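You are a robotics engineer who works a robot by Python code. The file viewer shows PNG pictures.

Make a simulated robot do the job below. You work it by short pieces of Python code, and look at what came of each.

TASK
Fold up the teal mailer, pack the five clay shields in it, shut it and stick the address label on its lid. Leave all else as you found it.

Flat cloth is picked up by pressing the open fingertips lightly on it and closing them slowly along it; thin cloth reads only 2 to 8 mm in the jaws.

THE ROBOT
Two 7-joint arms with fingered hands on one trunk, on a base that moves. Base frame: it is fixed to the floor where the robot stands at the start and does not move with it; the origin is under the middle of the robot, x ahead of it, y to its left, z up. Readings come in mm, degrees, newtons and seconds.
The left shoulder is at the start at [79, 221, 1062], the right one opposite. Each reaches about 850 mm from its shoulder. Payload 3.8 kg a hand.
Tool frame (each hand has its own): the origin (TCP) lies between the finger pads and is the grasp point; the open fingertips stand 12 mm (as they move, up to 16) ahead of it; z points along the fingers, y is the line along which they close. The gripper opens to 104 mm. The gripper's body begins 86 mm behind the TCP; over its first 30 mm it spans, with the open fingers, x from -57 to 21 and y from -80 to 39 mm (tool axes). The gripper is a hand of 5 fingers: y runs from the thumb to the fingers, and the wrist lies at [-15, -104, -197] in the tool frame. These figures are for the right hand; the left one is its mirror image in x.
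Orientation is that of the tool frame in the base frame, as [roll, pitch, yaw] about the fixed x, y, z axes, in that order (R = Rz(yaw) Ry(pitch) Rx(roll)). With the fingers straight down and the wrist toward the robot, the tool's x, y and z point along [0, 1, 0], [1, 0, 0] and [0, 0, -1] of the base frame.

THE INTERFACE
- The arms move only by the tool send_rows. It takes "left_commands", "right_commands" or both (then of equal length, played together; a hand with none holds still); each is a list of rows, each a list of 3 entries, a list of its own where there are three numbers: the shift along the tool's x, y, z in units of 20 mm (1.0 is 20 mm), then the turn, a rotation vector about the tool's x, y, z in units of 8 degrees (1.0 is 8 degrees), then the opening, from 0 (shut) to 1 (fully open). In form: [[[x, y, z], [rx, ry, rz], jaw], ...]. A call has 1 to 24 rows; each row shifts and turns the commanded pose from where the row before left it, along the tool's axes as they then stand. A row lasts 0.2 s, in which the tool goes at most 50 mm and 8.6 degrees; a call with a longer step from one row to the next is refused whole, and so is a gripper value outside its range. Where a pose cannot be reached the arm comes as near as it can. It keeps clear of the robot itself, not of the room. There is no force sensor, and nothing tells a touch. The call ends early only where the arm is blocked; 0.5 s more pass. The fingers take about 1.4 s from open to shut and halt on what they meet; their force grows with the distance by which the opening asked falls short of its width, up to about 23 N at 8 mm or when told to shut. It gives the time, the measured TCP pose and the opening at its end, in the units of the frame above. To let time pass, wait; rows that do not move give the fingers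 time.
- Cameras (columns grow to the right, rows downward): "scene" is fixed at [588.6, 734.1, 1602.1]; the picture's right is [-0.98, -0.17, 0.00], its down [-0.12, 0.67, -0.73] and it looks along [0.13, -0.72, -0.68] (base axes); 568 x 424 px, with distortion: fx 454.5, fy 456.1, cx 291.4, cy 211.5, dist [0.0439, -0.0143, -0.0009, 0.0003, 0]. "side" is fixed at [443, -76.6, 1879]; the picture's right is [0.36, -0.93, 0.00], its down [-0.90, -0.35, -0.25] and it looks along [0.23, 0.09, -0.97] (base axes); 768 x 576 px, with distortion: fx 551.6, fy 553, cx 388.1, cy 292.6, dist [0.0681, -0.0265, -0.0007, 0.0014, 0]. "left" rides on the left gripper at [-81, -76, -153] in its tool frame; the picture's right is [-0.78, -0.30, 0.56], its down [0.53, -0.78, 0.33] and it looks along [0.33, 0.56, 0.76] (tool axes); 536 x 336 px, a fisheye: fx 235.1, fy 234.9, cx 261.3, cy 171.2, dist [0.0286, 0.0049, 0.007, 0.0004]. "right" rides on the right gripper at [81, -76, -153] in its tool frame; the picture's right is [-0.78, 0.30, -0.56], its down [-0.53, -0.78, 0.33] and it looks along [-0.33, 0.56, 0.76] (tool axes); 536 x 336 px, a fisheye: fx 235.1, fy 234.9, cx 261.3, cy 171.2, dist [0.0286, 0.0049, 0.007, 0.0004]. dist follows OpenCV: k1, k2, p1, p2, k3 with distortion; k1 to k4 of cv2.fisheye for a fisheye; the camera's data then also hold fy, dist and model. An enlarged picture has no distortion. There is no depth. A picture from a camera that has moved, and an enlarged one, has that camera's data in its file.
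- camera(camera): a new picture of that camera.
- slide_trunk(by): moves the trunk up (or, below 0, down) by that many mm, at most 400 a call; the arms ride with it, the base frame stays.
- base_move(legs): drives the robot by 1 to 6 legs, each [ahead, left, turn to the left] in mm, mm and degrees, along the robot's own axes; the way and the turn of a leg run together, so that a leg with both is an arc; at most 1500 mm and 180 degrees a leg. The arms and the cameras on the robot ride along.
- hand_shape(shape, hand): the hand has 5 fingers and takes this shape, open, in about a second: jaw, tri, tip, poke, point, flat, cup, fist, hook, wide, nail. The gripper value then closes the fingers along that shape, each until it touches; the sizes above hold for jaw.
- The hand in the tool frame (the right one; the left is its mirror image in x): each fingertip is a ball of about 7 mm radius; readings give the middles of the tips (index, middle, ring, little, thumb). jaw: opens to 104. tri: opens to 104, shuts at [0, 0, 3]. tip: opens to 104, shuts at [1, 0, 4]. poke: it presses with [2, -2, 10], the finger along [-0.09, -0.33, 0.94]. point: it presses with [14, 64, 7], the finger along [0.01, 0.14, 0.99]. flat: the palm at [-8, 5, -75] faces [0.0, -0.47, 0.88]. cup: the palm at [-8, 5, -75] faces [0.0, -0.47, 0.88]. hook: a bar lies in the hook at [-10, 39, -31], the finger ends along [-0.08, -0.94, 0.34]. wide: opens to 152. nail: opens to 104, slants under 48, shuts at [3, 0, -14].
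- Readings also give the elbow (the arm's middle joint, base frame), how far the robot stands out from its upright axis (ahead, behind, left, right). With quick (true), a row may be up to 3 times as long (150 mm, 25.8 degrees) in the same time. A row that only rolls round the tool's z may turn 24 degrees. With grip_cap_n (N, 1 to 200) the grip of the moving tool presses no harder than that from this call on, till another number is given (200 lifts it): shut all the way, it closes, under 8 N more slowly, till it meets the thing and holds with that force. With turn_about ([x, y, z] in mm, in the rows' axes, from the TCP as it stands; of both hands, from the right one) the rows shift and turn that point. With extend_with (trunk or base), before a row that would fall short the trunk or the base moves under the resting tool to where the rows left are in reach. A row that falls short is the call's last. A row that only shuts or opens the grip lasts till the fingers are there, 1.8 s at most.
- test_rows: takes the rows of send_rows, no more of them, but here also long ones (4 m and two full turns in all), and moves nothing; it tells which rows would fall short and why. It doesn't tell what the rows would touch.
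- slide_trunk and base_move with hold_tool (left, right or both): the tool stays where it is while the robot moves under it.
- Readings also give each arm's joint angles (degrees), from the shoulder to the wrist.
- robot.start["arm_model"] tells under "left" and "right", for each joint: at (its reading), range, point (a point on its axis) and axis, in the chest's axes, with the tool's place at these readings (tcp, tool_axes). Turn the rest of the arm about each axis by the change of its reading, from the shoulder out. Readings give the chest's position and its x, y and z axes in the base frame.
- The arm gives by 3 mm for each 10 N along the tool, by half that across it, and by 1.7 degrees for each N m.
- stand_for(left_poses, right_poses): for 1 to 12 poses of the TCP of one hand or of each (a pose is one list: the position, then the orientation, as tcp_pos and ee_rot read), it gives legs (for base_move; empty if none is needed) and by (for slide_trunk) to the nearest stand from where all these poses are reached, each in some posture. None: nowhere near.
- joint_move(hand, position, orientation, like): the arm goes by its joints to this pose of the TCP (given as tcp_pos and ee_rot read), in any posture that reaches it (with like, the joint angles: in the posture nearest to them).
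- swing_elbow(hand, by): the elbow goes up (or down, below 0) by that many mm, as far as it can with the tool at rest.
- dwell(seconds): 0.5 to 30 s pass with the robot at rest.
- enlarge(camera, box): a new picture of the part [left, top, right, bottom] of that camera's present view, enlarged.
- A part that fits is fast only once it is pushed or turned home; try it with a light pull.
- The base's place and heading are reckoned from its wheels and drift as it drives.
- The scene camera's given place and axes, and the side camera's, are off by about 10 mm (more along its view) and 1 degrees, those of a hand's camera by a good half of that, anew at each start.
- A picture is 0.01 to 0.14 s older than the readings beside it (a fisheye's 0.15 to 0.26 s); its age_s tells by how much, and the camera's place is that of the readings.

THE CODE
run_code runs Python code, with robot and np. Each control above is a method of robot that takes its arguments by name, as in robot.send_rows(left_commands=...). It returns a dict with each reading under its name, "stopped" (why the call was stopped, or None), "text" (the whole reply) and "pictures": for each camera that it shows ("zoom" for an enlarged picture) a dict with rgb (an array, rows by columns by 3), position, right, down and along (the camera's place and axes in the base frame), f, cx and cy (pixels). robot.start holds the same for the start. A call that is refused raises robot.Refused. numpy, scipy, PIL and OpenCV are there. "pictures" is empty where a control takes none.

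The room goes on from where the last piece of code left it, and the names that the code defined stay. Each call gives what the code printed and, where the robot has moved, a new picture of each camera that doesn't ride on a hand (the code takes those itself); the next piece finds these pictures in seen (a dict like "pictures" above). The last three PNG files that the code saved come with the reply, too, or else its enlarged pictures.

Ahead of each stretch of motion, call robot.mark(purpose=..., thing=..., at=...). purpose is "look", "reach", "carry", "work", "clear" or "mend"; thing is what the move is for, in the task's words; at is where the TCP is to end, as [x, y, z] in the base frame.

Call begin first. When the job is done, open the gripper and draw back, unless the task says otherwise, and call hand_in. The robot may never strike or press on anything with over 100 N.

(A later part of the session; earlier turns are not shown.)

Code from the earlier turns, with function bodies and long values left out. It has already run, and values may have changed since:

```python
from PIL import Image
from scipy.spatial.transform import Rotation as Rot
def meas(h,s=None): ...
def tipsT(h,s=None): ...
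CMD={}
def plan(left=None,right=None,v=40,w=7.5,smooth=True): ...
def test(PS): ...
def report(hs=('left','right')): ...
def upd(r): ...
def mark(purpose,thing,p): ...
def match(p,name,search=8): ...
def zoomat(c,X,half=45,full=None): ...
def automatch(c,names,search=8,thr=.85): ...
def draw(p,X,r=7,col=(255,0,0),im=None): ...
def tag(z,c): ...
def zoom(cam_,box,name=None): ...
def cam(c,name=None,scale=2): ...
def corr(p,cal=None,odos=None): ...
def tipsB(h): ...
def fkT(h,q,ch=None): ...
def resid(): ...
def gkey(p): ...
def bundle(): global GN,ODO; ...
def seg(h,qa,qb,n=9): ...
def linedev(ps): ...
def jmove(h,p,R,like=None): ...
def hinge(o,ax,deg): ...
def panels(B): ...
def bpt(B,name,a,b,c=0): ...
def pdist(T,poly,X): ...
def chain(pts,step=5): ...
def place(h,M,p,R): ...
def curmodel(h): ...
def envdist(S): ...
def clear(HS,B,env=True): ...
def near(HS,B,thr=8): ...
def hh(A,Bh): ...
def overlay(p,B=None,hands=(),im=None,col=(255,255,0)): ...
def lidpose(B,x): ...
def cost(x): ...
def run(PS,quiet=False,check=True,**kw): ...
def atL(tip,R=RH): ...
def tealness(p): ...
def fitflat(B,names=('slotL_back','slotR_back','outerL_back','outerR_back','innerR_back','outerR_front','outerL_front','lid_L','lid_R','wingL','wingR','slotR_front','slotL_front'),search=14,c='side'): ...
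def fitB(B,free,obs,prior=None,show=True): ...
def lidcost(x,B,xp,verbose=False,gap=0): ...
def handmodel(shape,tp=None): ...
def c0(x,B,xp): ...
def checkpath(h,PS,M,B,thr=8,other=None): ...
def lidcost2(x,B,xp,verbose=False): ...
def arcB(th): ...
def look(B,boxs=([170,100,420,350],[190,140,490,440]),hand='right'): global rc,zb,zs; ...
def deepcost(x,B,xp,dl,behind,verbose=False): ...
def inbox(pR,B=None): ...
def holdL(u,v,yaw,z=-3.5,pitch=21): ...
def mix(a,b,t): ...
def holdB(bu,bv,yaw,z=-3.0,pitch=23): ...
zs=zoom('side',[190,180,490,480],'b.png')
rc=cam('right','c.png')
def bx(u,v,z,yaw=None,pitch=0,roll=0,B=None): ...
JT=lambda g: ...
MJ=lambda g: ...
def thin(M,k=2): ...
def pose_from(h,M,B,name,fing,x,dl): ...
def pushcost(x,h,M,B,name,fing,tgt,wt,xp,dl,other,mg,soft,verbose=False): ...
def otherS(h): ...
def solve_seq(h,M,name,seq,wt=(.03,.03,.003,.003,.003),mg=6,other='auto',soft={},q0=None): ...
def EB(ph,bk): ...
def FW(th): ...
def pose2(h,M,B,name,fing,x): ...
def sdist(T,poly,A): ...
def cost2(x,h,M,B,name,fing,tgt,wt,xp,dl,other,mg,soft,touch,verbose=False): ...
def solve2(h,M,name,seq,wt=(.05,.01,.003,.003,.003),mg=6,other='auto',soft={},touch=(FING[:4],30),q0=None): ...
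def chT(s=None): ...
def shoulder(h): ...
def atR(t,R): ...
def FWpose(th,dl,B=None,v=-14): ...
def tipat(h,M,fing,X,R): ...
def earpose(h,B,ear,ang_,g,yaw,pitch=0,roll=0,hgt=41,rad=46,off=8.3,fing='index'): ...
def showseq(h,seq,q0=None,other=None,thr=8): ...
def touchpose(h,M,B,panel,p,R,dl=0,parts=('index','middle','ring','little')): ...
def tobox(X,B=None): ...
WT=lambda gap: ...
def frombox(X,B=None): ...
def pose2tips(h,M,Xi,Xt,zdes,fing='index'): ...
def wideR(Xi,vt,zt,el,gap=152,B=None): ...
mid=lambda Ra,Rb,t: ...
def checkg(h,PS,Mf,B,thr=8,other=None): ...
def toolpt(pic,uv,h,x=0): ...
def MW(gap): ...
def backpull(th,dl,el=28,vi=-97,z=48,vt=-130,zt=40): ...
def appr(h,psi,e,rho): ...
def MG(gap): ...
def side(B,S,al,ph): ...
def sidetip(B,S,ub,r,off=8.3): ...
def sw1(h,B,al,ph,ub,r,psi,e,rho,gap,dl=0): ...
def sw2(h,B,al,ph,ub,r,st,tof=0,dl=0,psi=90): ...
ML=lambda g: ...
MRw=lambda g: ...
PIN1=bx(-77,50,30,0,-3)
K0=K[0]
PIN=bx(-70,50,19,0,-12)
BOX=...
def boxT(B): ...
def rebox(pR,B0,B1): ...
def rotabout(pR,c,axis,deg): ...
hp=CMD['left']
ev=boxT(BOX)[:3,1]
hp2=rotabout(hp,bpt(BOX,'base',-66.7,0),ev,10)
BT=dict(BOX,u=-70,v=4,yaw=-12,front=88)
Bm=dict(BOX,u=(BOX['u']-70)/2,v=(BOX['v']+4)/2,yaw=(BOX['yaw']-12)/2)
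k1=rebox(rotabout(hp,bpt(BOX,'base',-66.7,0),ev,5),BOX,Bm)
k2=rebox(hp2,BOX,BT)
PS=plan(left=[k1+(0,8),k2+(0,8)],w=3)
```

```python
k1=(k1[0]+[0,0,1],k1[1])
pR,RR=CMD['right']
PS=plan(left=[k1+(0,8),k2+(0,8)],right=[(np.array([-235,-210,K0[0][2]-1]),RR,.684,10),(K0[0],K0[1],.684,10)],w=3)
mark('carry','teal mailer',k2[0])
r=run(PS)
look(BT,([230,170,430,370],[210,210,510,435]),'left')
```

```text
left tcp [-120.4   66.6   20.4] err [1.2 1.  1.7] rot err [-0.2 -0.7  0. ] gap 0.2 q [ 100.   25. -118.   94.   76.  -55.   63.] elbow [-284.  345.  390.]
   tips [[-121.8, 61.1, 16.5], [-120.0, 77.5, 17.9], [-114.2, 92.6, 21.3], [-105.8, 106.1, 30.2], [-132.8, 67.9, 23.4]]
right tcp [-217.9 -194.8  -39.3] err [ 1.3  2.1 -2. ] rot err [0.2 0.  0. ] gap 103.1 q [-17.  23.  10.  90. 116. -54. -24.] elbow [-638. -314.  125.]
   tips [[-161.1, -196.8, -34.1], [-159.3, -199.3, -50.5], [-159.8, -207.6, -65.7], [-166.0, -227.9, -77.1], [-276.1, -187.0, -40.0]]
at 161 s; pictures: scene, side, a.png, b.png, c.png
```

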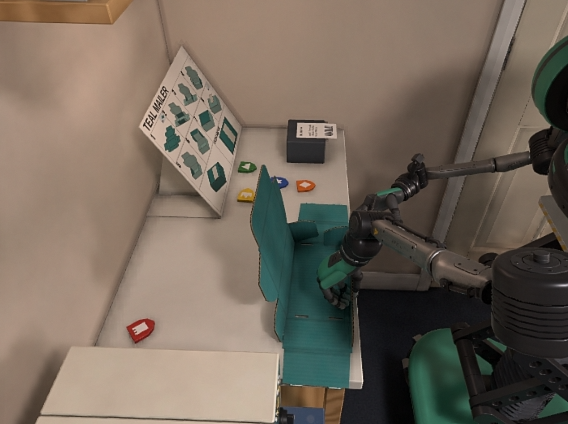

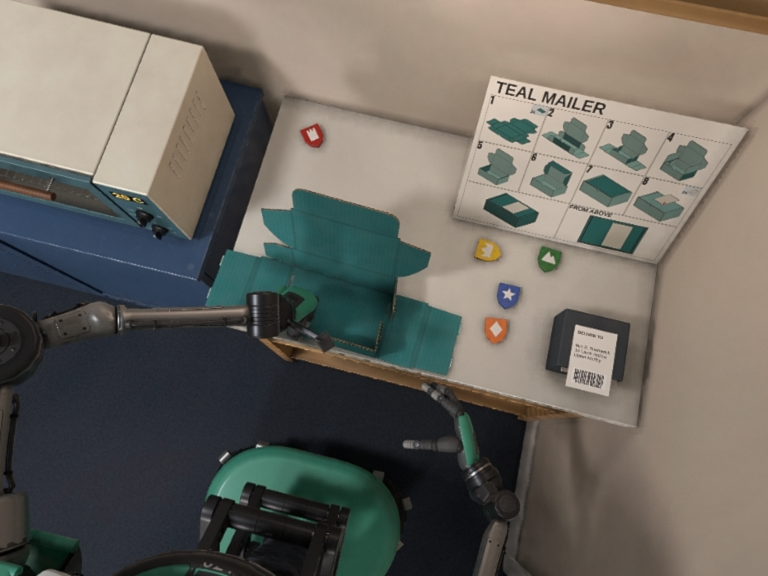

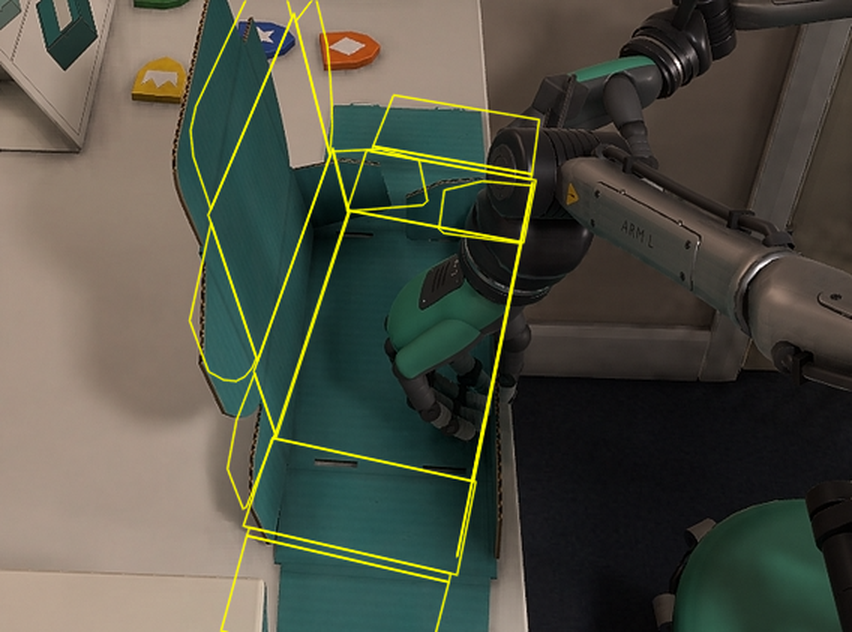

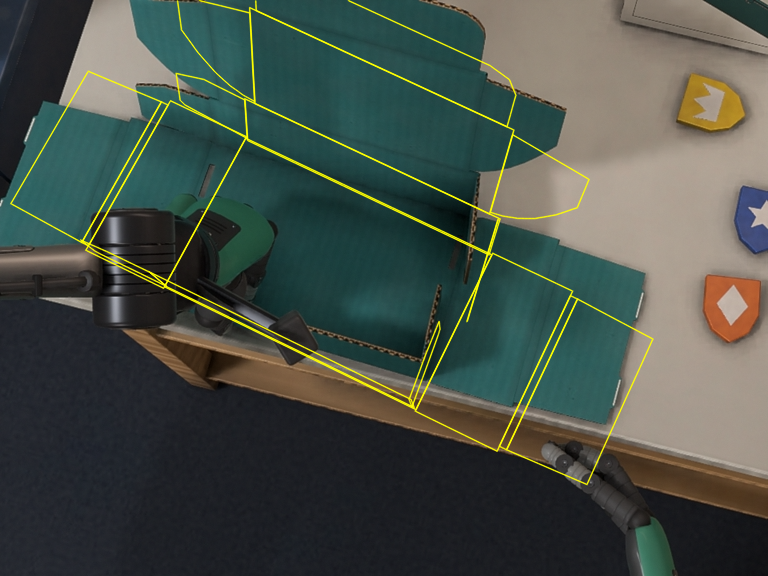

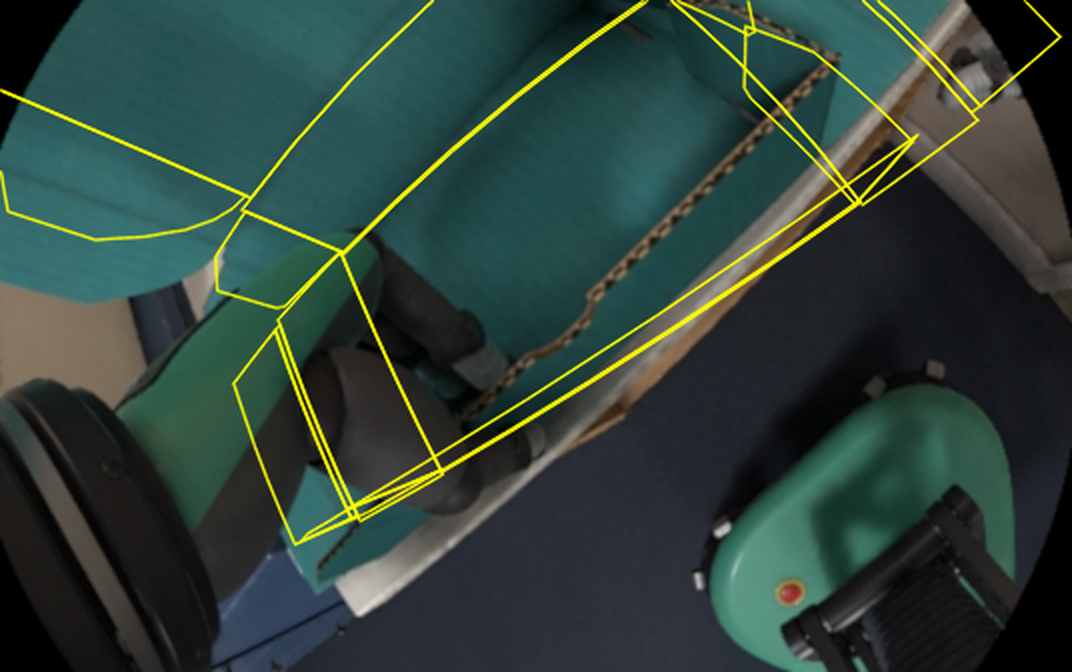

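```python
BOX=fitB(dict(BOX,front=92,yaw=0,u=-58,v=15),['u','v','yaw','front','back'],[(zs,'inR',61,-247.5,644,273),(zs,'inR',-61,-247.5,606,423),(zs,'outR',68,-176.5,559,239),(zs,'outR',-68,-176.5,514,403),(zs,'inL',61,247.5,44,101),(zs,'outL',68,176.5,132,118),(zs,'front',-133.2,-106,421,358),(zs,'wingR',257,-97.5,485,80),(rc,'front',-133.2,-106,836/2,58/2)])
print(np.round(tobox(tipsT('left')),1))
look(BOX,([230,170,430,400],[190,170,510,410]),'left')
```

```text
{'u': -62.6, 'v': 15.0, 'yaw': -2.3, 'front': 93.7, 'back': 76.3} res [ 1.  -1.  -0.3  0.4  0.3 -0.5 -1.   2.4 -0.2  0.1 -0.7 -0.8  2.6  1.5 -0.  -0.  -0.7  0. ]
[[-61.   43.6  16.5]
 [-59.9  60.1  17.9]
 [-54.7  75.4  21.3]
 [-46.9  89.3  30.2]
 [-72.3  50.   23.4]]
at 161 s; pictures: a.png, b.png, c.png
```

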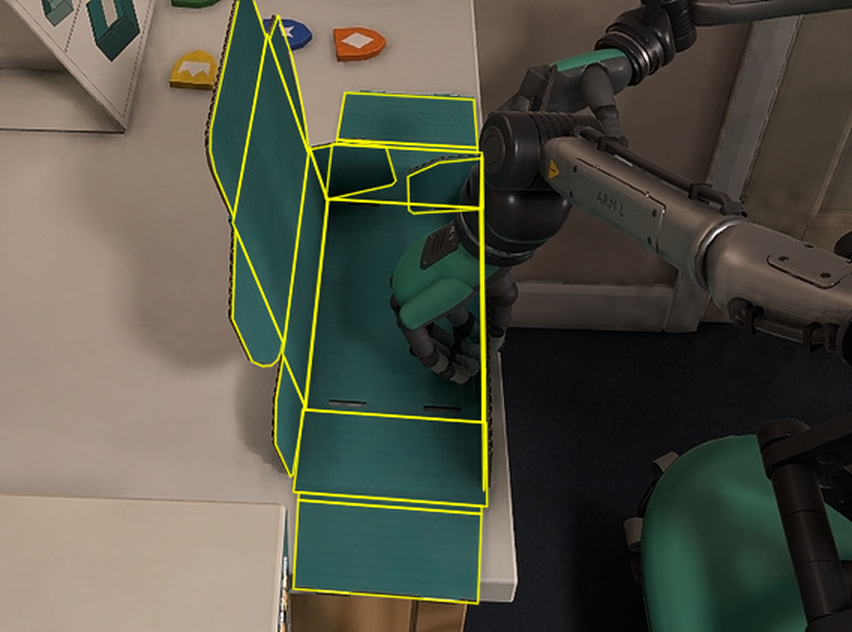

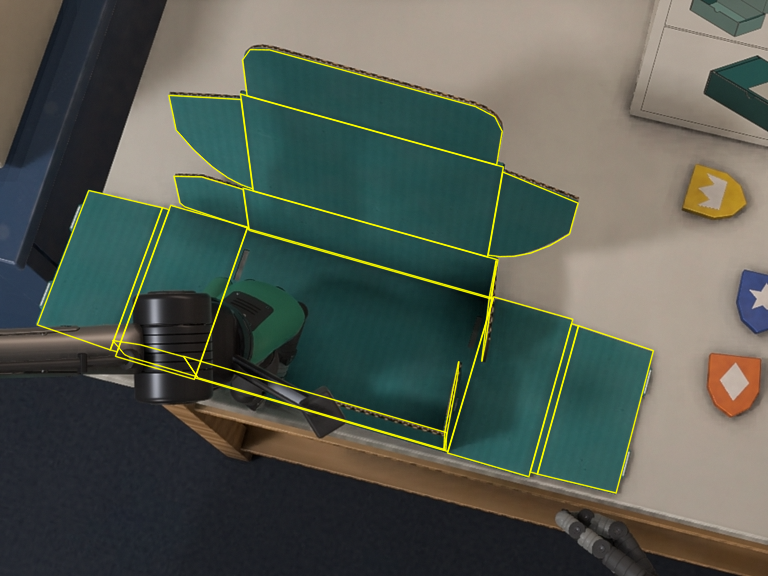

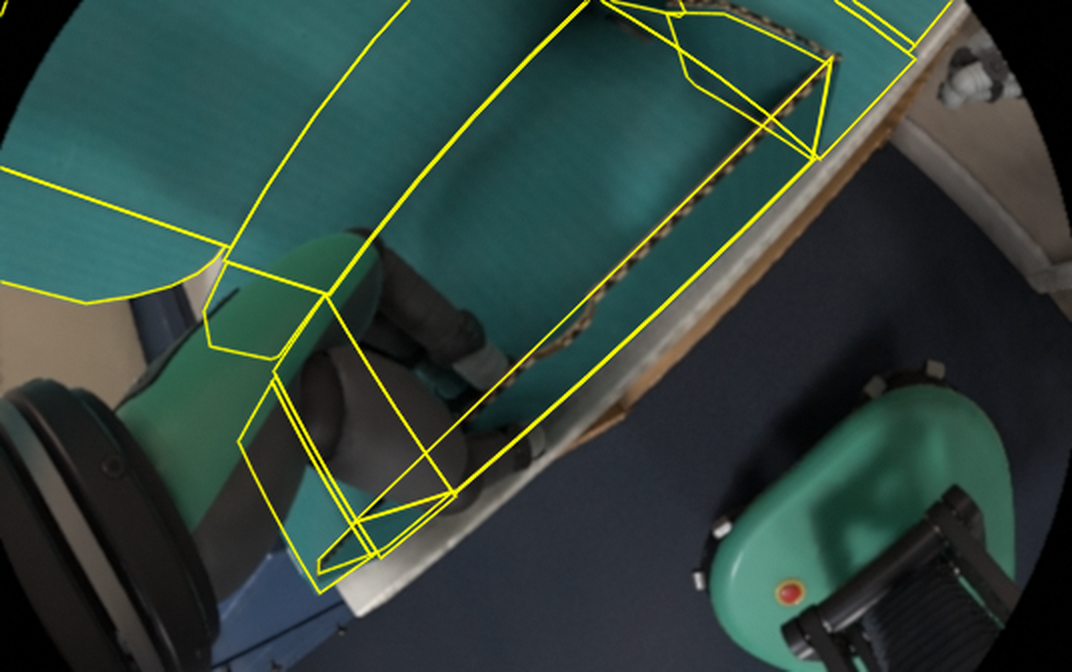

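```python
BOX['back']=77
def hs(h,B,Xi,gap,e=20,psi=90,rho=0):
    s=1 if h=='right' else -1
    return tipat(h,MG(gap),'index',frombox(Xi,B),appr(h,B['yaw']+s*psi,e,rho))
LS=place('left',curmodel('left'),*meas('left'))
Q=[(hs('right',BOX,[93,-135,54],36),36,dict(BOX)),(hs('right',BOX,[91,-118,52],34),34,dict(BOX)),(hs('right',BOX,[84,-95,51],33),33,dict(BOX,back=82,ebR=115)),(hs('right',BOX,[78,-74,51],30),30,dict(BOX,back=87,ebR=147)),(hs('right',BOX,[76.5,-72,51],5),5,dict(BOX,back=89,ebR=176))]
showseq('right',[q[0]+(MG(q[1]),q[2]) for q in Q],other=LS,thr=8)
pR,RR=CMD['right']
kr=[(pR+[-12,-4,60],mid(RR,Q[0][0][1],.2),.58,30),(np.array([-175,-185,72.]),mid(RR,Q[0][0][1],.6),.42,35),(Q[0][0][0]+[-45,-22,14],Q[0][0][1],.26,35),Q[0][0]+(36/152,22)]
PS=plan(right=kr,w=7);checkg('right',PS,MRw,BOX,thr=10,other=LS);test(PS)
```

```text
[  -0. -128.   50.] [ 25.  19.  -4.  71.  90. -53.  -1.] e 0 d 541 oth 163 {'little/table': 7.8}
[  -1. -111.   48.] [ 24.  17.  -4.  72.  88. -52.   0.] e 0 d 538 oth 148 {'thumb/ebR': 1.5, 'little/table': 5.8}
[ -6. -88.  47.] [ 23.  17.  -7.  75.  87. -49.   3.] e 0 d 530 oth 124 {'thumb/ebR': 0.3, 'index/back': 1.9, 'middle/back': 4.1, 'little/table': 4.8, 'middle/ebR': 5.4, 'index/ebR': 6.5, 'ring/back': 7.6}
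[-10. -67.  47.] [ 22.  17. -10.  77.  86. -46.   5.] e 0 d 524 oth 104 {'index/back': 0.4, 'middle/back': 1.2, 'ring/back': 2.9, 'little/back': 4.3, 'little/table': 4.7, 'little/ebR': 4.7, 'thumb/ebR': 6.2, 'index/wingR': 6.5, 'little/outR': 7.8}
[  1. -65.  47.] [ 25.  17. -11.  73.  87. -46.   4.] e 0 d 533 oth 113 {'thumb/ebR': 0.3, 'index/back': 0.6, 'middle/back': 0.9, 'ring/back': 2.1, 'thumb/back': 2.5, 'middle/ebR': 2.8, 'index/ebR': 2.9, 'ring/ebR': 3.4, 'little/back': 4.4, 'little/table': 4.4, 'little/ebR': 4.5, 'little/outR': 7.9}
right 12 rows {'little/table': (7.8, 11), 'other': (163.1, 11)}
right 12 rows: every row is in reach
right fingertips at the last pose, as now bent (base frame): [[772.0, -27.0, 853.0], [775.0, -32.0, 837.0], [776.0, -41.0, 823.0], [773.0, -64.0, 814.0], [657.0, -40.0, 848.0]]
at 161 s; pictures: scene, side
```

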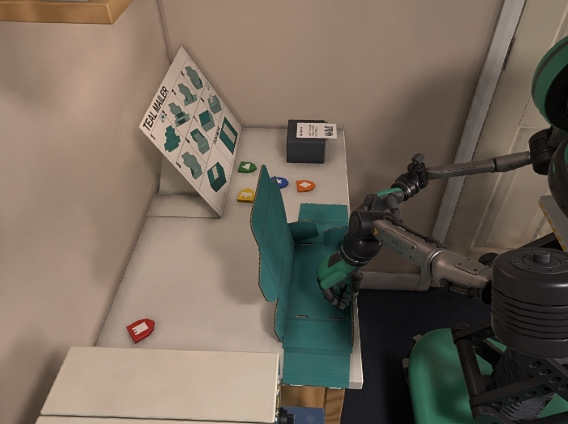

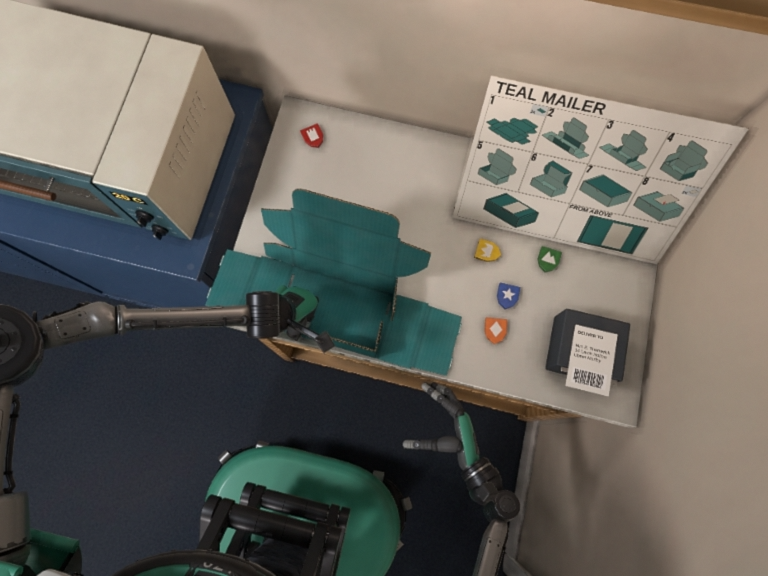

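```python
Q=[(hs('right',BOX,[95,-135,57],38),38),(hs('right',BOX,[93,-116,55],36),36),(hs('right',BOX,[86,-95,54],34),34),(hs('right',BOX,[80,-73,54],30),30),(hs('right',BOX,[78,-72,54],14),14),(hs('right',BOX,[77,-72,54],5),0)]
kr=[(pR+[-12,-4,60],mid(RR,Q[0][0][1],.2),.58,30),(np.array([-175,-185,72.]),mid(RR,Q[0][0][1],.6),.42,35),(Q[0][0][0]+[-45,-22,14],Q[0][0][1],.26,35),Q[0][0]+(38/152,22)]
mark('reach','back right ear of the teal mailer',Q[0][0][0])
run(plan(right=kr+[Q[1][0]+(36/152,14)],w=7),quiet=True)
mark('work','back right ear of the teal mailer',Q[-1][0][0])
r=run(plan(right=[(q[0][0],q[0][1],q[1]/152,v) for q,v in zip(Q[2:],(11,10,2.5,1.5))],w=6))
print(np.round(tobox(tipsT('right')),1))
look(dict(BOX,back=88,ebR=172),([230,150,400,320],[300,200,500,380]),'right')
```

```text
right tcp [  2.2 -64.5  50.2] err [0.5 0.9 0.5] rot err [-0.  -0.1 -0. ] gap 11.3 q [ 27.  22. -19.  73.  94. -40.   4.] elbow [-431. -294.  140.]
   tips [[14.9, -60.4, 54.3], [13.1, -65.3, 39.5], [11.0, -74.6, 25.1], [12.0, -90.8, 13.4], [-2.5, -64.3, 51.9]]
[[  80.5  -72.2   54.3]
 [  78.9  -77.1   39.5]
 [  77.2  -86.5   25.1]
 [  78.8 -102.7   13.4]
 [  63.3  -76.7   51.9]]
at 167 s; pictures: scene, side, a.png, b.png, c.png
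```

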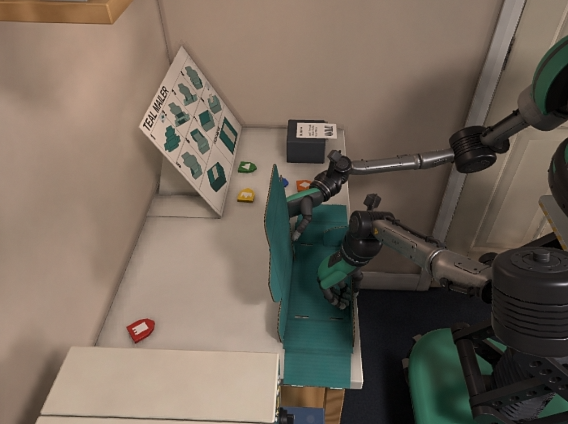

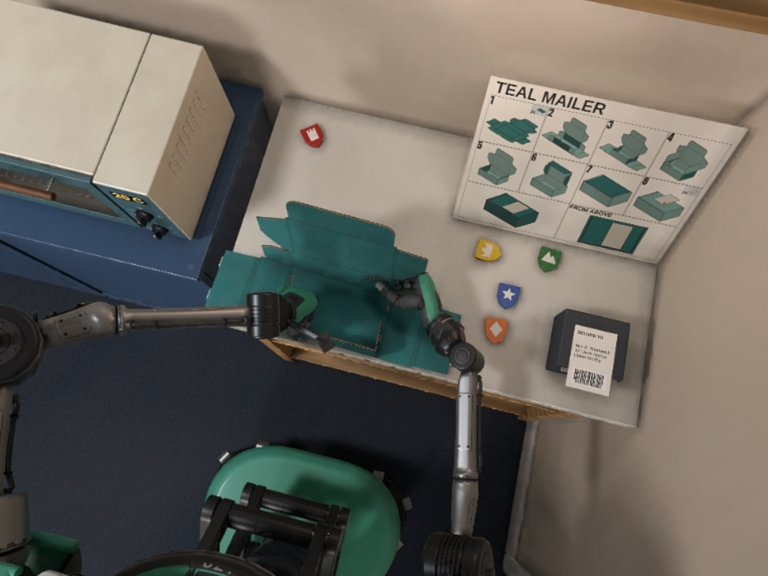

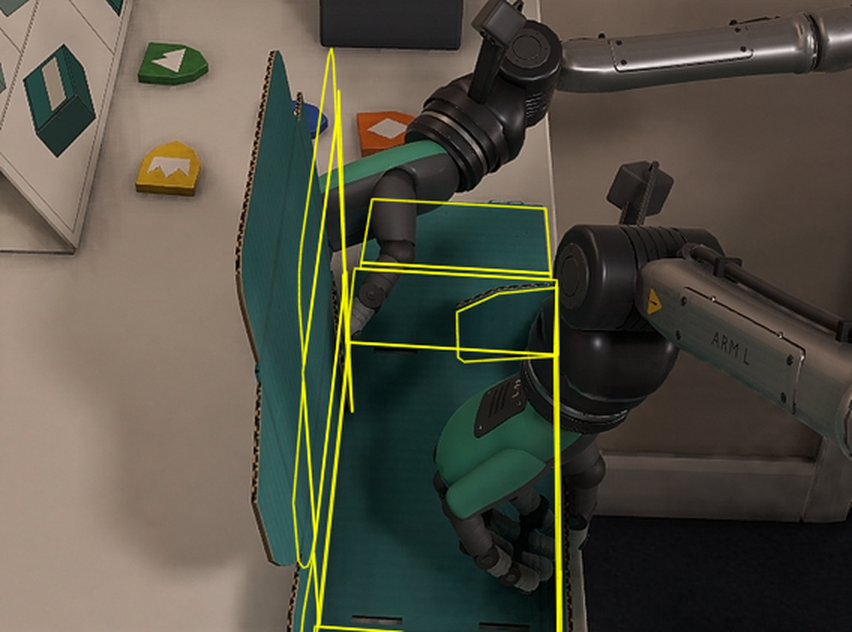

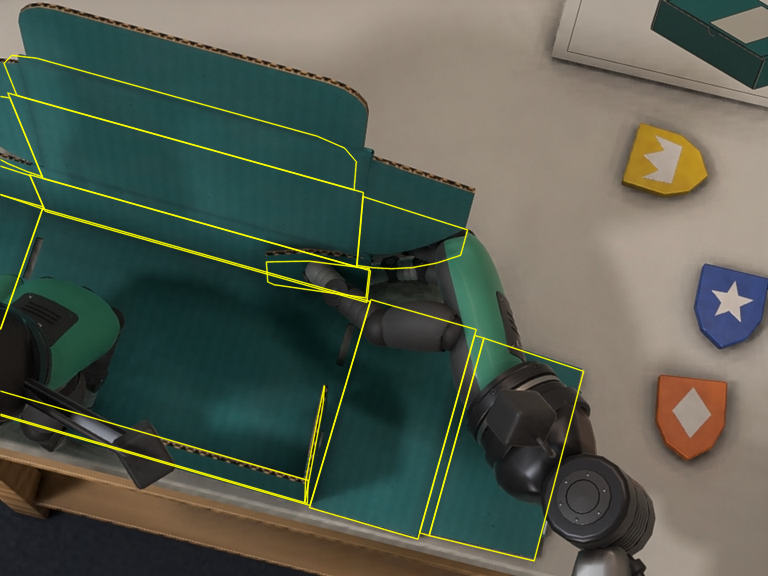

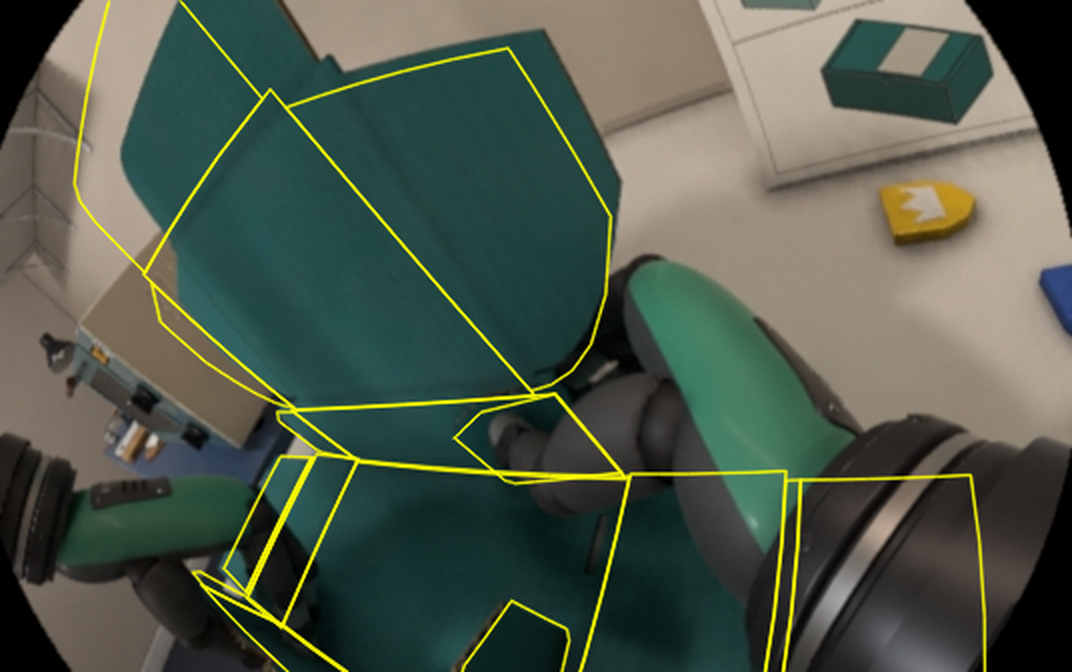

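```python
piv=bpt(BOX,'base',-66.7,50);Z=[0,0,1]
Ls=[rotabout(CMD['left'],piv,Z,a) for a in(-5,-10)];Rs=[rotabout(CMD['right'],piv,Z,a) for a in(-5,-10)]
c=rotabout((bpt(BOX,'base',0,0),np.eye(3)),piv,Z,-10)[0];BN=dict(BOX,u=c[0],v=c[1],yaw=BOX['yaw']-10);print(c)
eu=boxT(BN)[:3,0];evn=boxT(BN)[:3,1]
PS=plan(left=[(Ls[0][0]+[0,0,2],Ls[0][1],0,3),(Ls[1][0]+[0,0,2],Ls[1][1],0,3),(Ls[1][0]+[0,0,-2.5],Ls[1][1],0,2)],right=[(Rs[0][0]-2*eu,Rs[0][1],0,5),(Rs[1][0]-4*eu,Rs[1][1],0,5),(Rs[1][0]-4.2*eu,Rs[1][1],0,.1)],w=1.7)
mark('carry','teal mailer',Rs[1][0])
r=run(PS)
look(dict(BN,back=86,ebR=176),([230,150,430,370],[200,180,510,420]),None)
```

```text
[-72.7   4.6   1. ]
left tcp [-121.5   65.    18.4] err [0.5 0.3 2.2] rot err [-0.3 -1.   0. ] gap 0.5 q [  99.   25. -118.   93.   77.  -53.   52.] elbow [-284.  347.  384.]
   tips [[-124.2, 61.3, 15.4], [-119.6, 75.2, 17.9], [-110.9, 89.5, 19.4], [-100.4, 101.4, 28.3], [-134.3, 70.9, 21.9]]
right tcp [-26.1 -85.1  49.9] err [ 1.4 -0.1  0.2] rot err [ 0.  -0.3  0.3] gap 8.2 q [ 15.  28. -19.  89.  85. -27.  19.] elbow [-486. -324.  131.]
   tips [[-16.3, -83.2, 52.6], [-16.5, -87.6, 38.9], [-19.0, -96.4, 24.8], [-23.7, -112.0, 13.6], [-30.9, -82.2, 49.5]]
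at 169 s; pictures: scene, side, a.png, b.png
```

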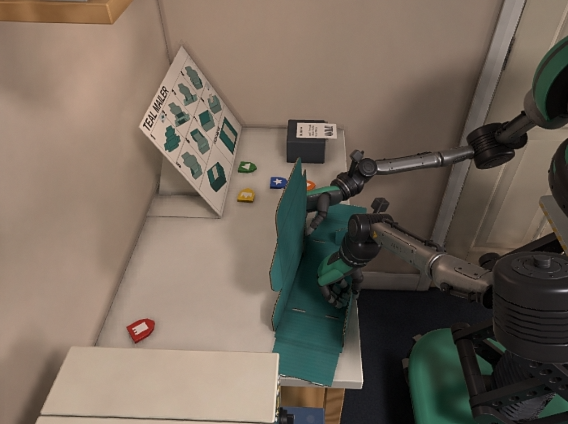

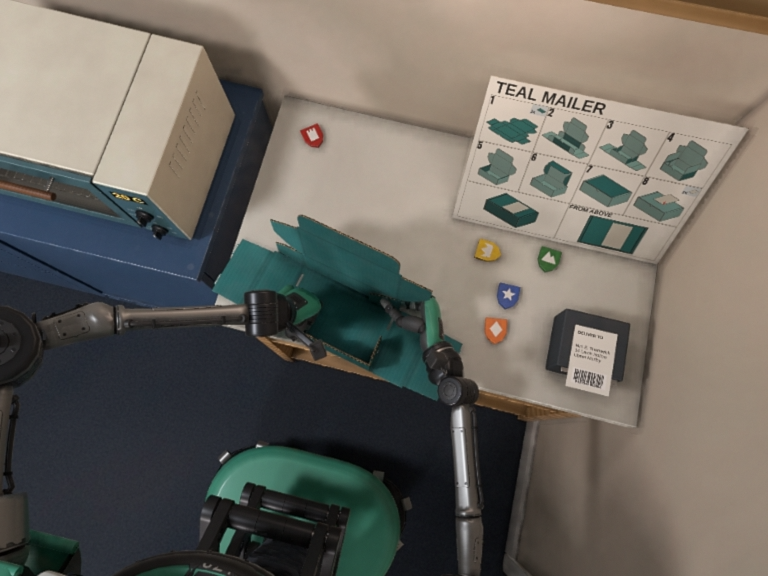

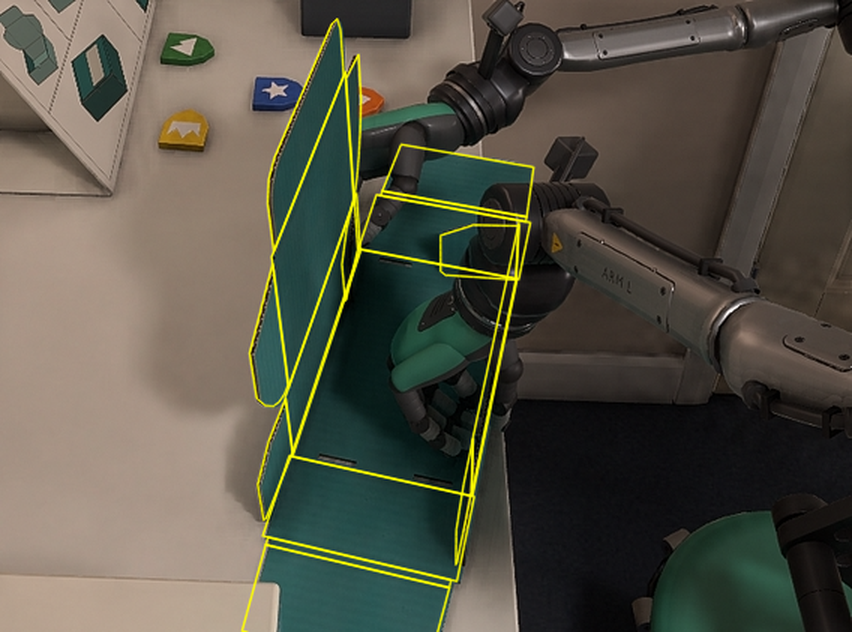

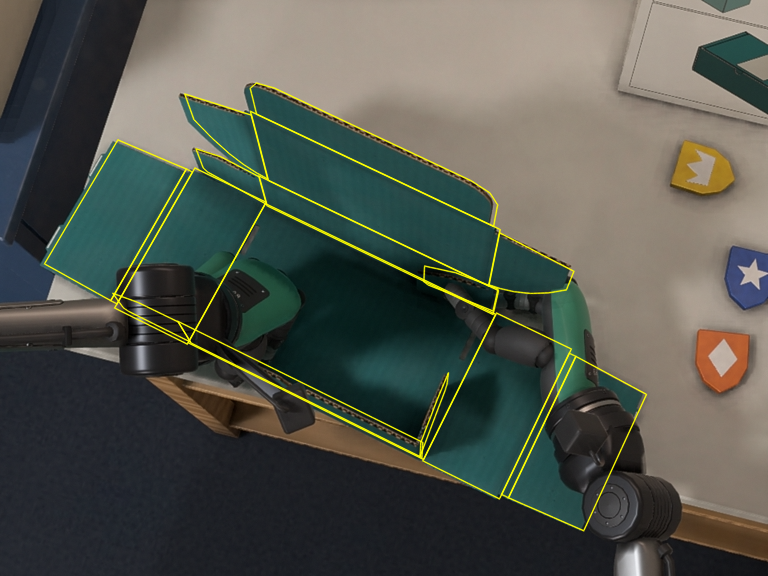

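```python
BOX=dict(BN,back=80,ebR=95,front=91)
K=[sw1('right',BOX,0,0,-46,34,96,14,0,104,-10)];K0=K[0]
Q=[(hs('right',BOX,[77,-74,54],28),28,5),(hs('right',BOX,[78,-92,54],34),34,8),(hs('right',BOX,[83,-104,54],38),38,4),(hs('right',BOX,[91,-120,55],44),44,7),(hs('right',BOX,[75,-165,66],60),60,25)]
kr=[(q[0][0],q[0][1],q[1]/152,q[2]) for q in Q]
kr+=[(np.array([-195,-200,60.]),mid(Q[-1][0][1],K0[1],.7),.6,38),(np.array([K0[0][0]-42,-202,12.]),K0[1],.684,30),(K0[0]+[-36,-2,-2],K0[1],.684,22),(K0[0],K0[1],.684,14)]
PS=plan(right=kr,w=6);LS=place('left',curmodel('left'),*meas('left'))
checkg('right',{'right':PS['right'][9:]},MRw,BOX,thr=10,other=LS);test(PS)
print(np.round(place('right',MG(104),*K0[:2])['index'][::5]))
```

```text
right 15 rows {'ring/inR': (6.1, 7), 'little/inR': (6.6, 7), 'little/table': (9.0, 0), 'index/inR': (9.9, 14), 'other': (145.8, 0)}
right 24 rows: every row is in reach
right fingertips at the last pose, as now bent (base frame): [[514.0, -128.0, 767.0], [514.0, -131.0, 754.0], [513.0, -138.0, 738.0], [512.0, -154.0, 725.0], [498.0, -131.0, 764.0]]
[[-206. -275.   -4.   10.]
 [-195. -263.   -8.   10.]
 [-185. -251.  -12.   10.]
 [-175. -239.  -16.   10.]
 [-171. -226.  -21.    9.]
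 [-167. -214.  -25.    8.]]
at 169 s; pictures: scene, side
```

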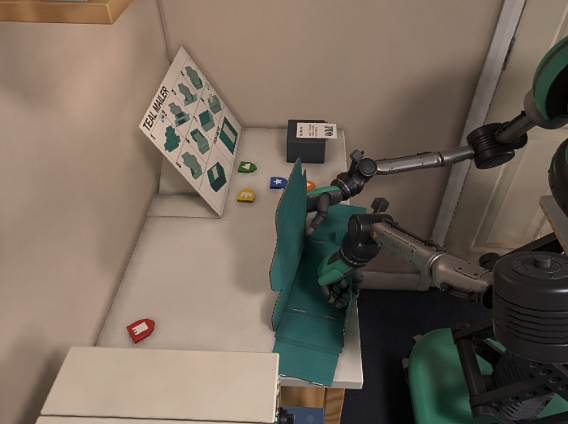

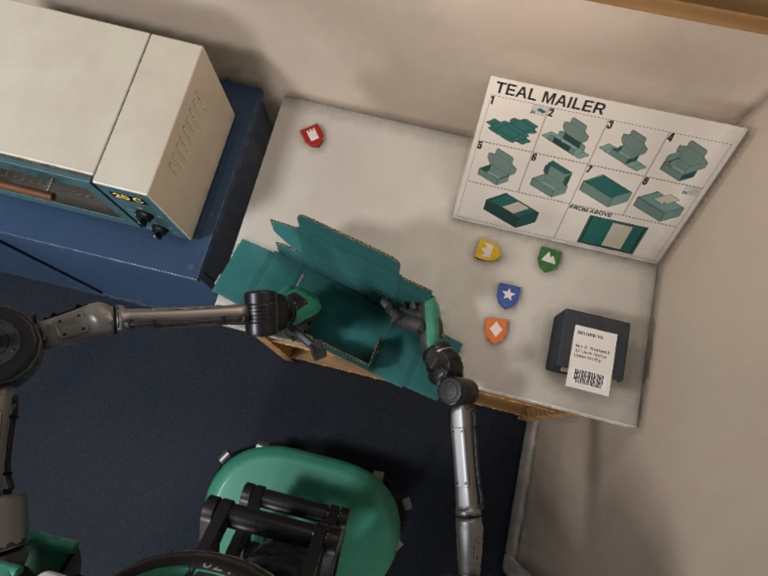

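```python
kr=[(q[0][0],q[0][1],q[1]/152,q[2]) for q in Q]
kr+=[(np.array([-215,-203,62.]),mid(Q[-1][0][1],K0[1],.7),.6,38),(np.array([K0[0][0]-48,-204,20.]),K0[1],.684,30),(K0[0]+[-40,-3,-2],K0[1],.684,22),(K0[0],K0[1],.684,14)]
PS=plan(right=kr,w=6)
checkg('right',{'right':PS['right'][9:]},MRw,BOX,thr=12,other=LS)
mark('clear','back right ear of the teal mailer',Q[-1][0][0]);run({'right':PS['right'][:11]},quiet=True)
mark('reach','right side wall of the teal mailer',K0[0]);run({'right':PS['right'][11:]})
look(BOX,([230,150,430,370],[230,190,510,420]),'left')
```

```text
right 15 rows {'little/table': (9.9, 0), 'index/inR': (9.9, 14), 'other': (149.3, 0)}
right tcp [-220.6 -193.3  -37. ] err [ 2.5  2.1 -1.9] rot err [-0.1 -0.1  0.2] gap 103.0 q [-18.  23.  10.  91. 117. -54. -24.] elbow [-641. -315.  131.]
   tips [[-163.2, -194.3, -31.0], [-162.7, -198.2, -48.5], [-161.7, -206.4, -63.7], [-170.2, -226.0, -73.1], [-278.8, -185.5, -37.7]]
at 175 s; pictures: scene, side, a.png, b.png, c.png
```

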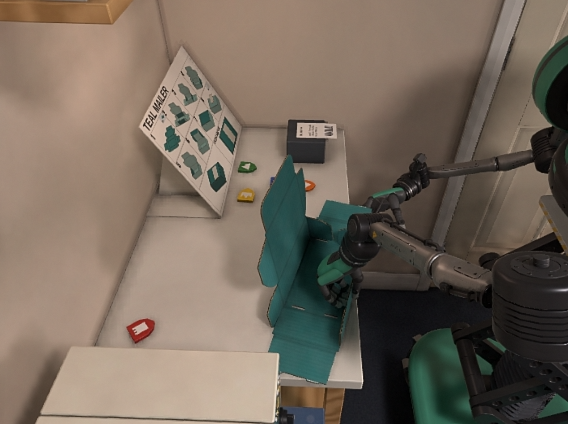

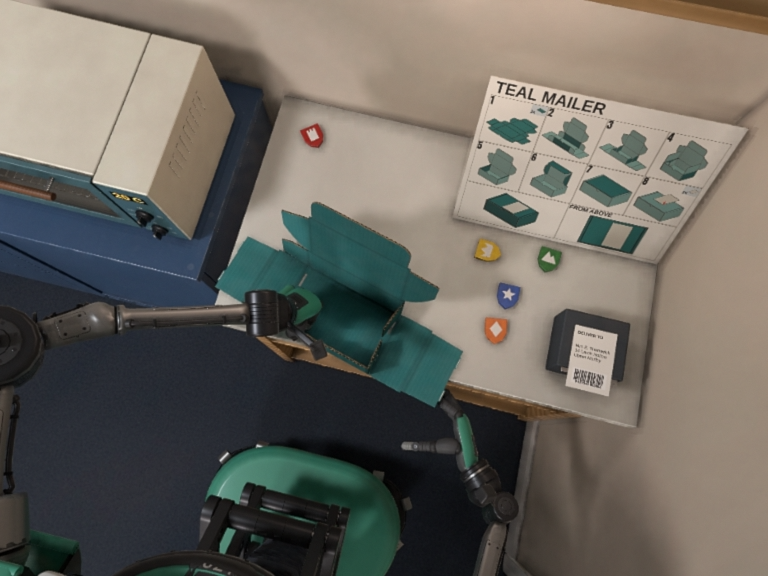

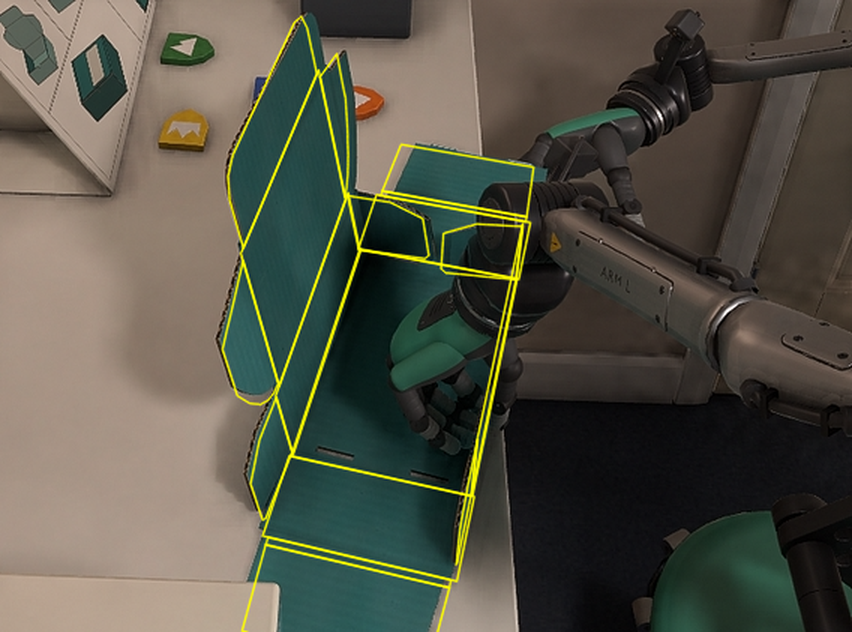

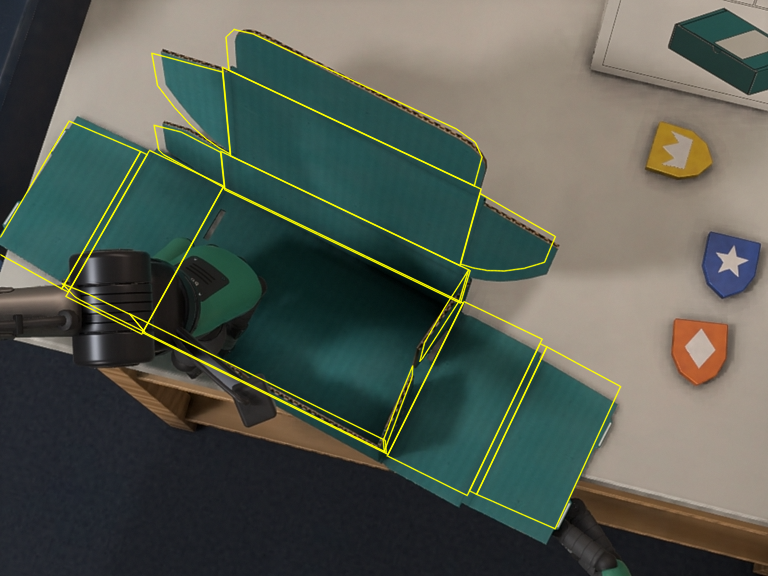

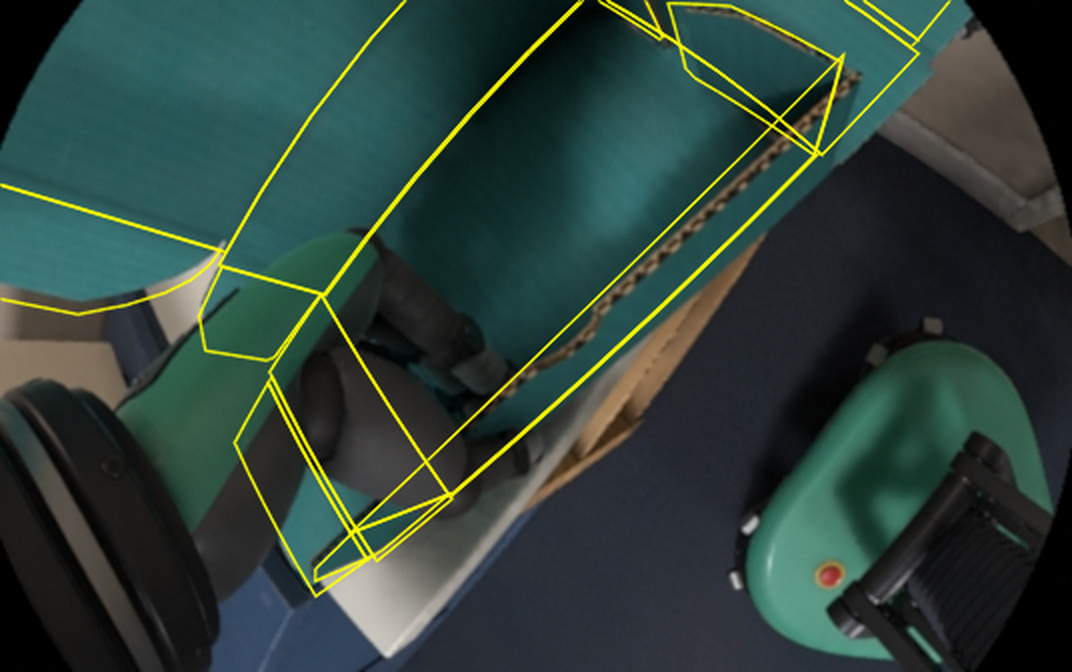

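```python
BOX=fitB(BOX,['u','v','yaw','front','back','ebR'],[(zs,'inR',61,-247.5,617,402),(zs,'inR',-61,-247.5,547,542),(zs,'outR',68,-176.5,541,349),(zs,'outR',-68,-176.5,460,506),(zs,'inL',61,247.5,78,117),(zs,'front',-133.2,-106,383,448),(zs,'wingR',257,-97.5,486,199),(zs,'ebR',115.5,-168,417,364),(rc,'front',-133.2,-106,858/2,76/2)])
z1=zoom('side',[340,290,470,410]);Image.fromarray(overlay(z1,BOX)).save('a.png')
def keysR(B,h='right'):
    return [sw1(h,B,20,11,-44,28,96,16,5,100),sw1(h,B,40,24,-42,26,94,20,25,88),sw1(h,B,57,38,-34,26,92,26,52,72),sw1(h,B,70,52,-22,28,88,32,78,58),
   sw2(h,B,82,70,-8,36,50,1,psi=86),sw2(h,B,89,95,-6,42,50,psi=86),sw2(h,B,89,130,-4,42,44,psi=88),sw2(h,B,89,160,-4,42,34,psi=90),sw2(h,B,90,178,-4,42,28,psi=90)]
K=keysR(BOX)
showseq('right',K,other=LS,thr=7)
print([(round(k[4]),round(float(np.degrees(np.arcsin(k[1][2,1]))))) for k in K])
PS=plan(right=[(k[0],k[1],k[4]/152,14) for k in K[:5]],w=6);test(PS)
checkg('right',PS,MRw,dict(BOX,outR=130),thr=12,other=LS)
```

```text
{'u': -76.0, 'v': 3.7, 'yaw': -14.4, 'front': 92.1, 'back': 78.9, 'ebR': 99.8} res [  0.6   0.1  -0.1   0.3   0.    2.1   0.1  -0.2  -0.9  -0.3  -2.4  -0.5  -0.6   0.3   1.2 -13.    0.7  -1.7]
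[-227. -183.   25.] [-22.  11.  21. 106. 101. -60. -15.] e 0 d 420 oth 212 {'index/inR': -0.0}
[-208. -168.   45.] [-17.  10.  20. 105. 106. -63. -35.] e 0 d 427 oth 172 {'index/inR': -0.0}
[-172. -150.   59.] [ -5.  12.  16.  96. 109. -70. -59.] e 0 d 458 oth 137 {'index/inR': -0.0, 'middle/inR': 3.0}
[-136. -131.   71.] [  6.  16.  10.  89. 110. -76. -79.] e 0 d 485 oth 112 {'index/inR': 0.0, 'middle/inR': 0.2, 'ring/inR': 4.7}
[-111.  -99.   76.] [ 13.  18.   2.  87. 106. -74. -85.] e 0 d 491 oth 87 {'index/inR': -0.9, 'middle/inR': -0.6, 'thumb/outR': 1.8, 'ring/inR': 4.0}
[-105.  -83.   68.] [ 22.  33. -17.  97.  90. -64. -61.] e 0 d 456 oth 71 {'middle/inR': -1.0, 'index/inR': -0.7, 'thumb/outR': 0.7, 'ring/inR': 2.9}
[-103.  -84.   52.] [ 39.  42. -40.  96.  82. -64. -45.] e 0 d 459 oth 57 {'middle/inR': -1.2, 'index/inR': -0.7, 'thumb/outR': 0.5, 'ring/inR': 1.9}
[-104.  -91.   38.] [ 49.  43. -53.  94.  81. -65. -41.] e 0 d 467 oth 63 {'middle/inR': -0.8, 'index/inR': -0.7, 'thumb/outR': 0.5, 'ring/inR': 1.6, 'middle/ebR': 6.0}
[-106.  -96.   32.] [ 52.  44. -57.  94.  82. -64. -41.] e 0 d 468 oth 73 {'middle/ebR': -5.4, 'ring/ebR': -2.8, 'index/efR': -1.5, 'middle/inR': -0.6, 'index/inR': -0.6, 'thumb/outR': 0.5, 'ring/inR': 0.8, 'little/ebR': 1.6, 'little/inR': 3.6, 'middle/efR': 3.9, 'middle/outR': 6.9, 'index/outR': 6.9}
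[(100, 5), (88, 23), (72, 45), (58, 56), (47, 53), (47, 27), (37, 8), (22, -1), (9, -3)]
right 21 rows: every row is in reach
right fingertips at the last pose, as now bent (base frame): [[604.0, 16.0, 918.0], [621.0, 14.0, 919.0], [637.0, 9.0, 923.0], [648.0, -11.0, 928.0], [596.0, -55.0, 827.0]]
right 21 rows {'other': (87.1, 20)}
at 175 s; pictures: scene, side, a.png
```

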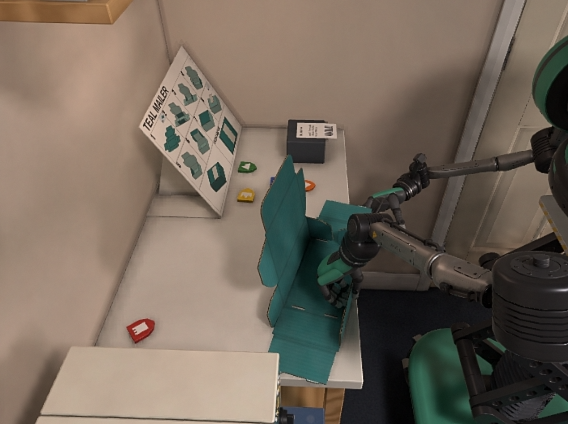

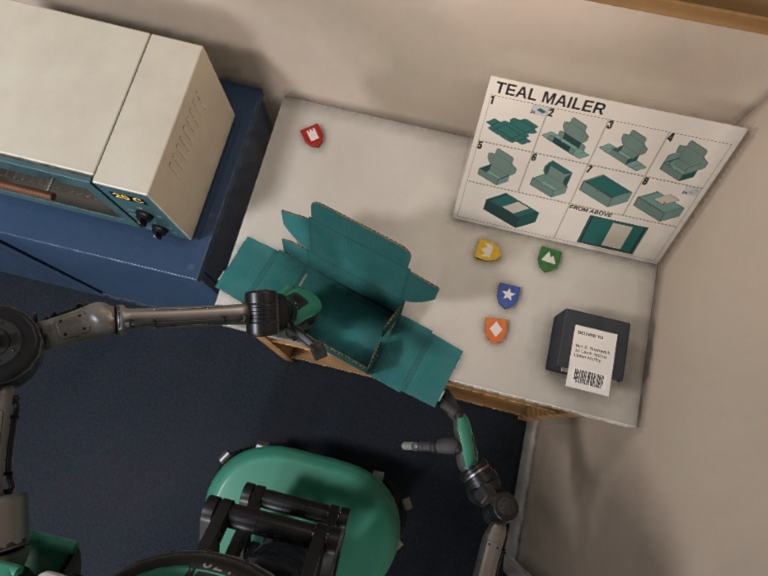

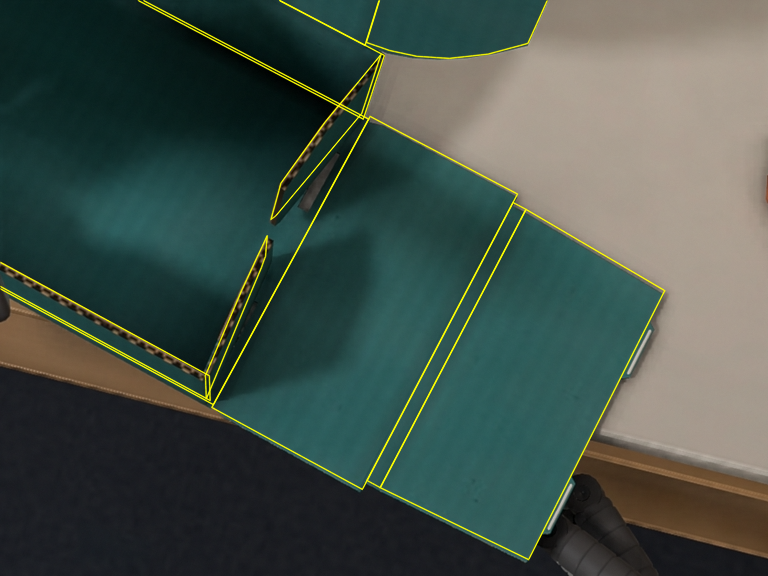

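```python
eR=np.array([-1,-1.5,1.5])
PS=plan(right=[(k[0]+eR,k[1],k[4]/152,16) for k in K[:4]],w=6.5)
mark('work','right side wall of the teal mailer',K[-1][0])
r=run(PS);report(('left',))
look(side(BOX,'R',70,52),([260,160,400,300],[320,270,500,420]),'left')
rr=cam('right');Image.fromarray(np.vstack([overlay(rc,side(BOX,'R',70,52)),overlay(rr,side(BOX,'R',70,52))])).resize((804,1008),Image.LANCZOS).save('c.png')
```

```text
right tcp [-136.6 -131.2   72. ] err [ 0.2  1.3 -0. ] rot err [ 0.1 -0.1  0.3] gap 57.6 q [  6.  19.   7.  89. 113. -74. -80.] elbow [-532. -294.  111.]
   tips [[-128.0, -109.2, 101.0], [-112.8, -115.8, 97.3], [-98.6, -126.3, 96.7], [-88.1, -140.2, 103.7], [-147.9, -144.3, 40.2]]
left tcp [-120.9   62.2   18.6] err [ 1.1 -2.4  2.4] rot err [-0.3 -0.9 -0.1] gap 1.0 q [  99.   25. -117.   93.   78.  -53.   52.] elbow [-279.  347.  384.]
   tips [[-123.6, 58.5, 15.6], [-118.3, 71.5, 17.7], [-110.3, 86.7, 19.6], [-99.7, 98.6, 28.5], [-133.9, 67.3, 22.2]]
at 178 s; pictures: scene, side, a.png, b.png, c.png
```

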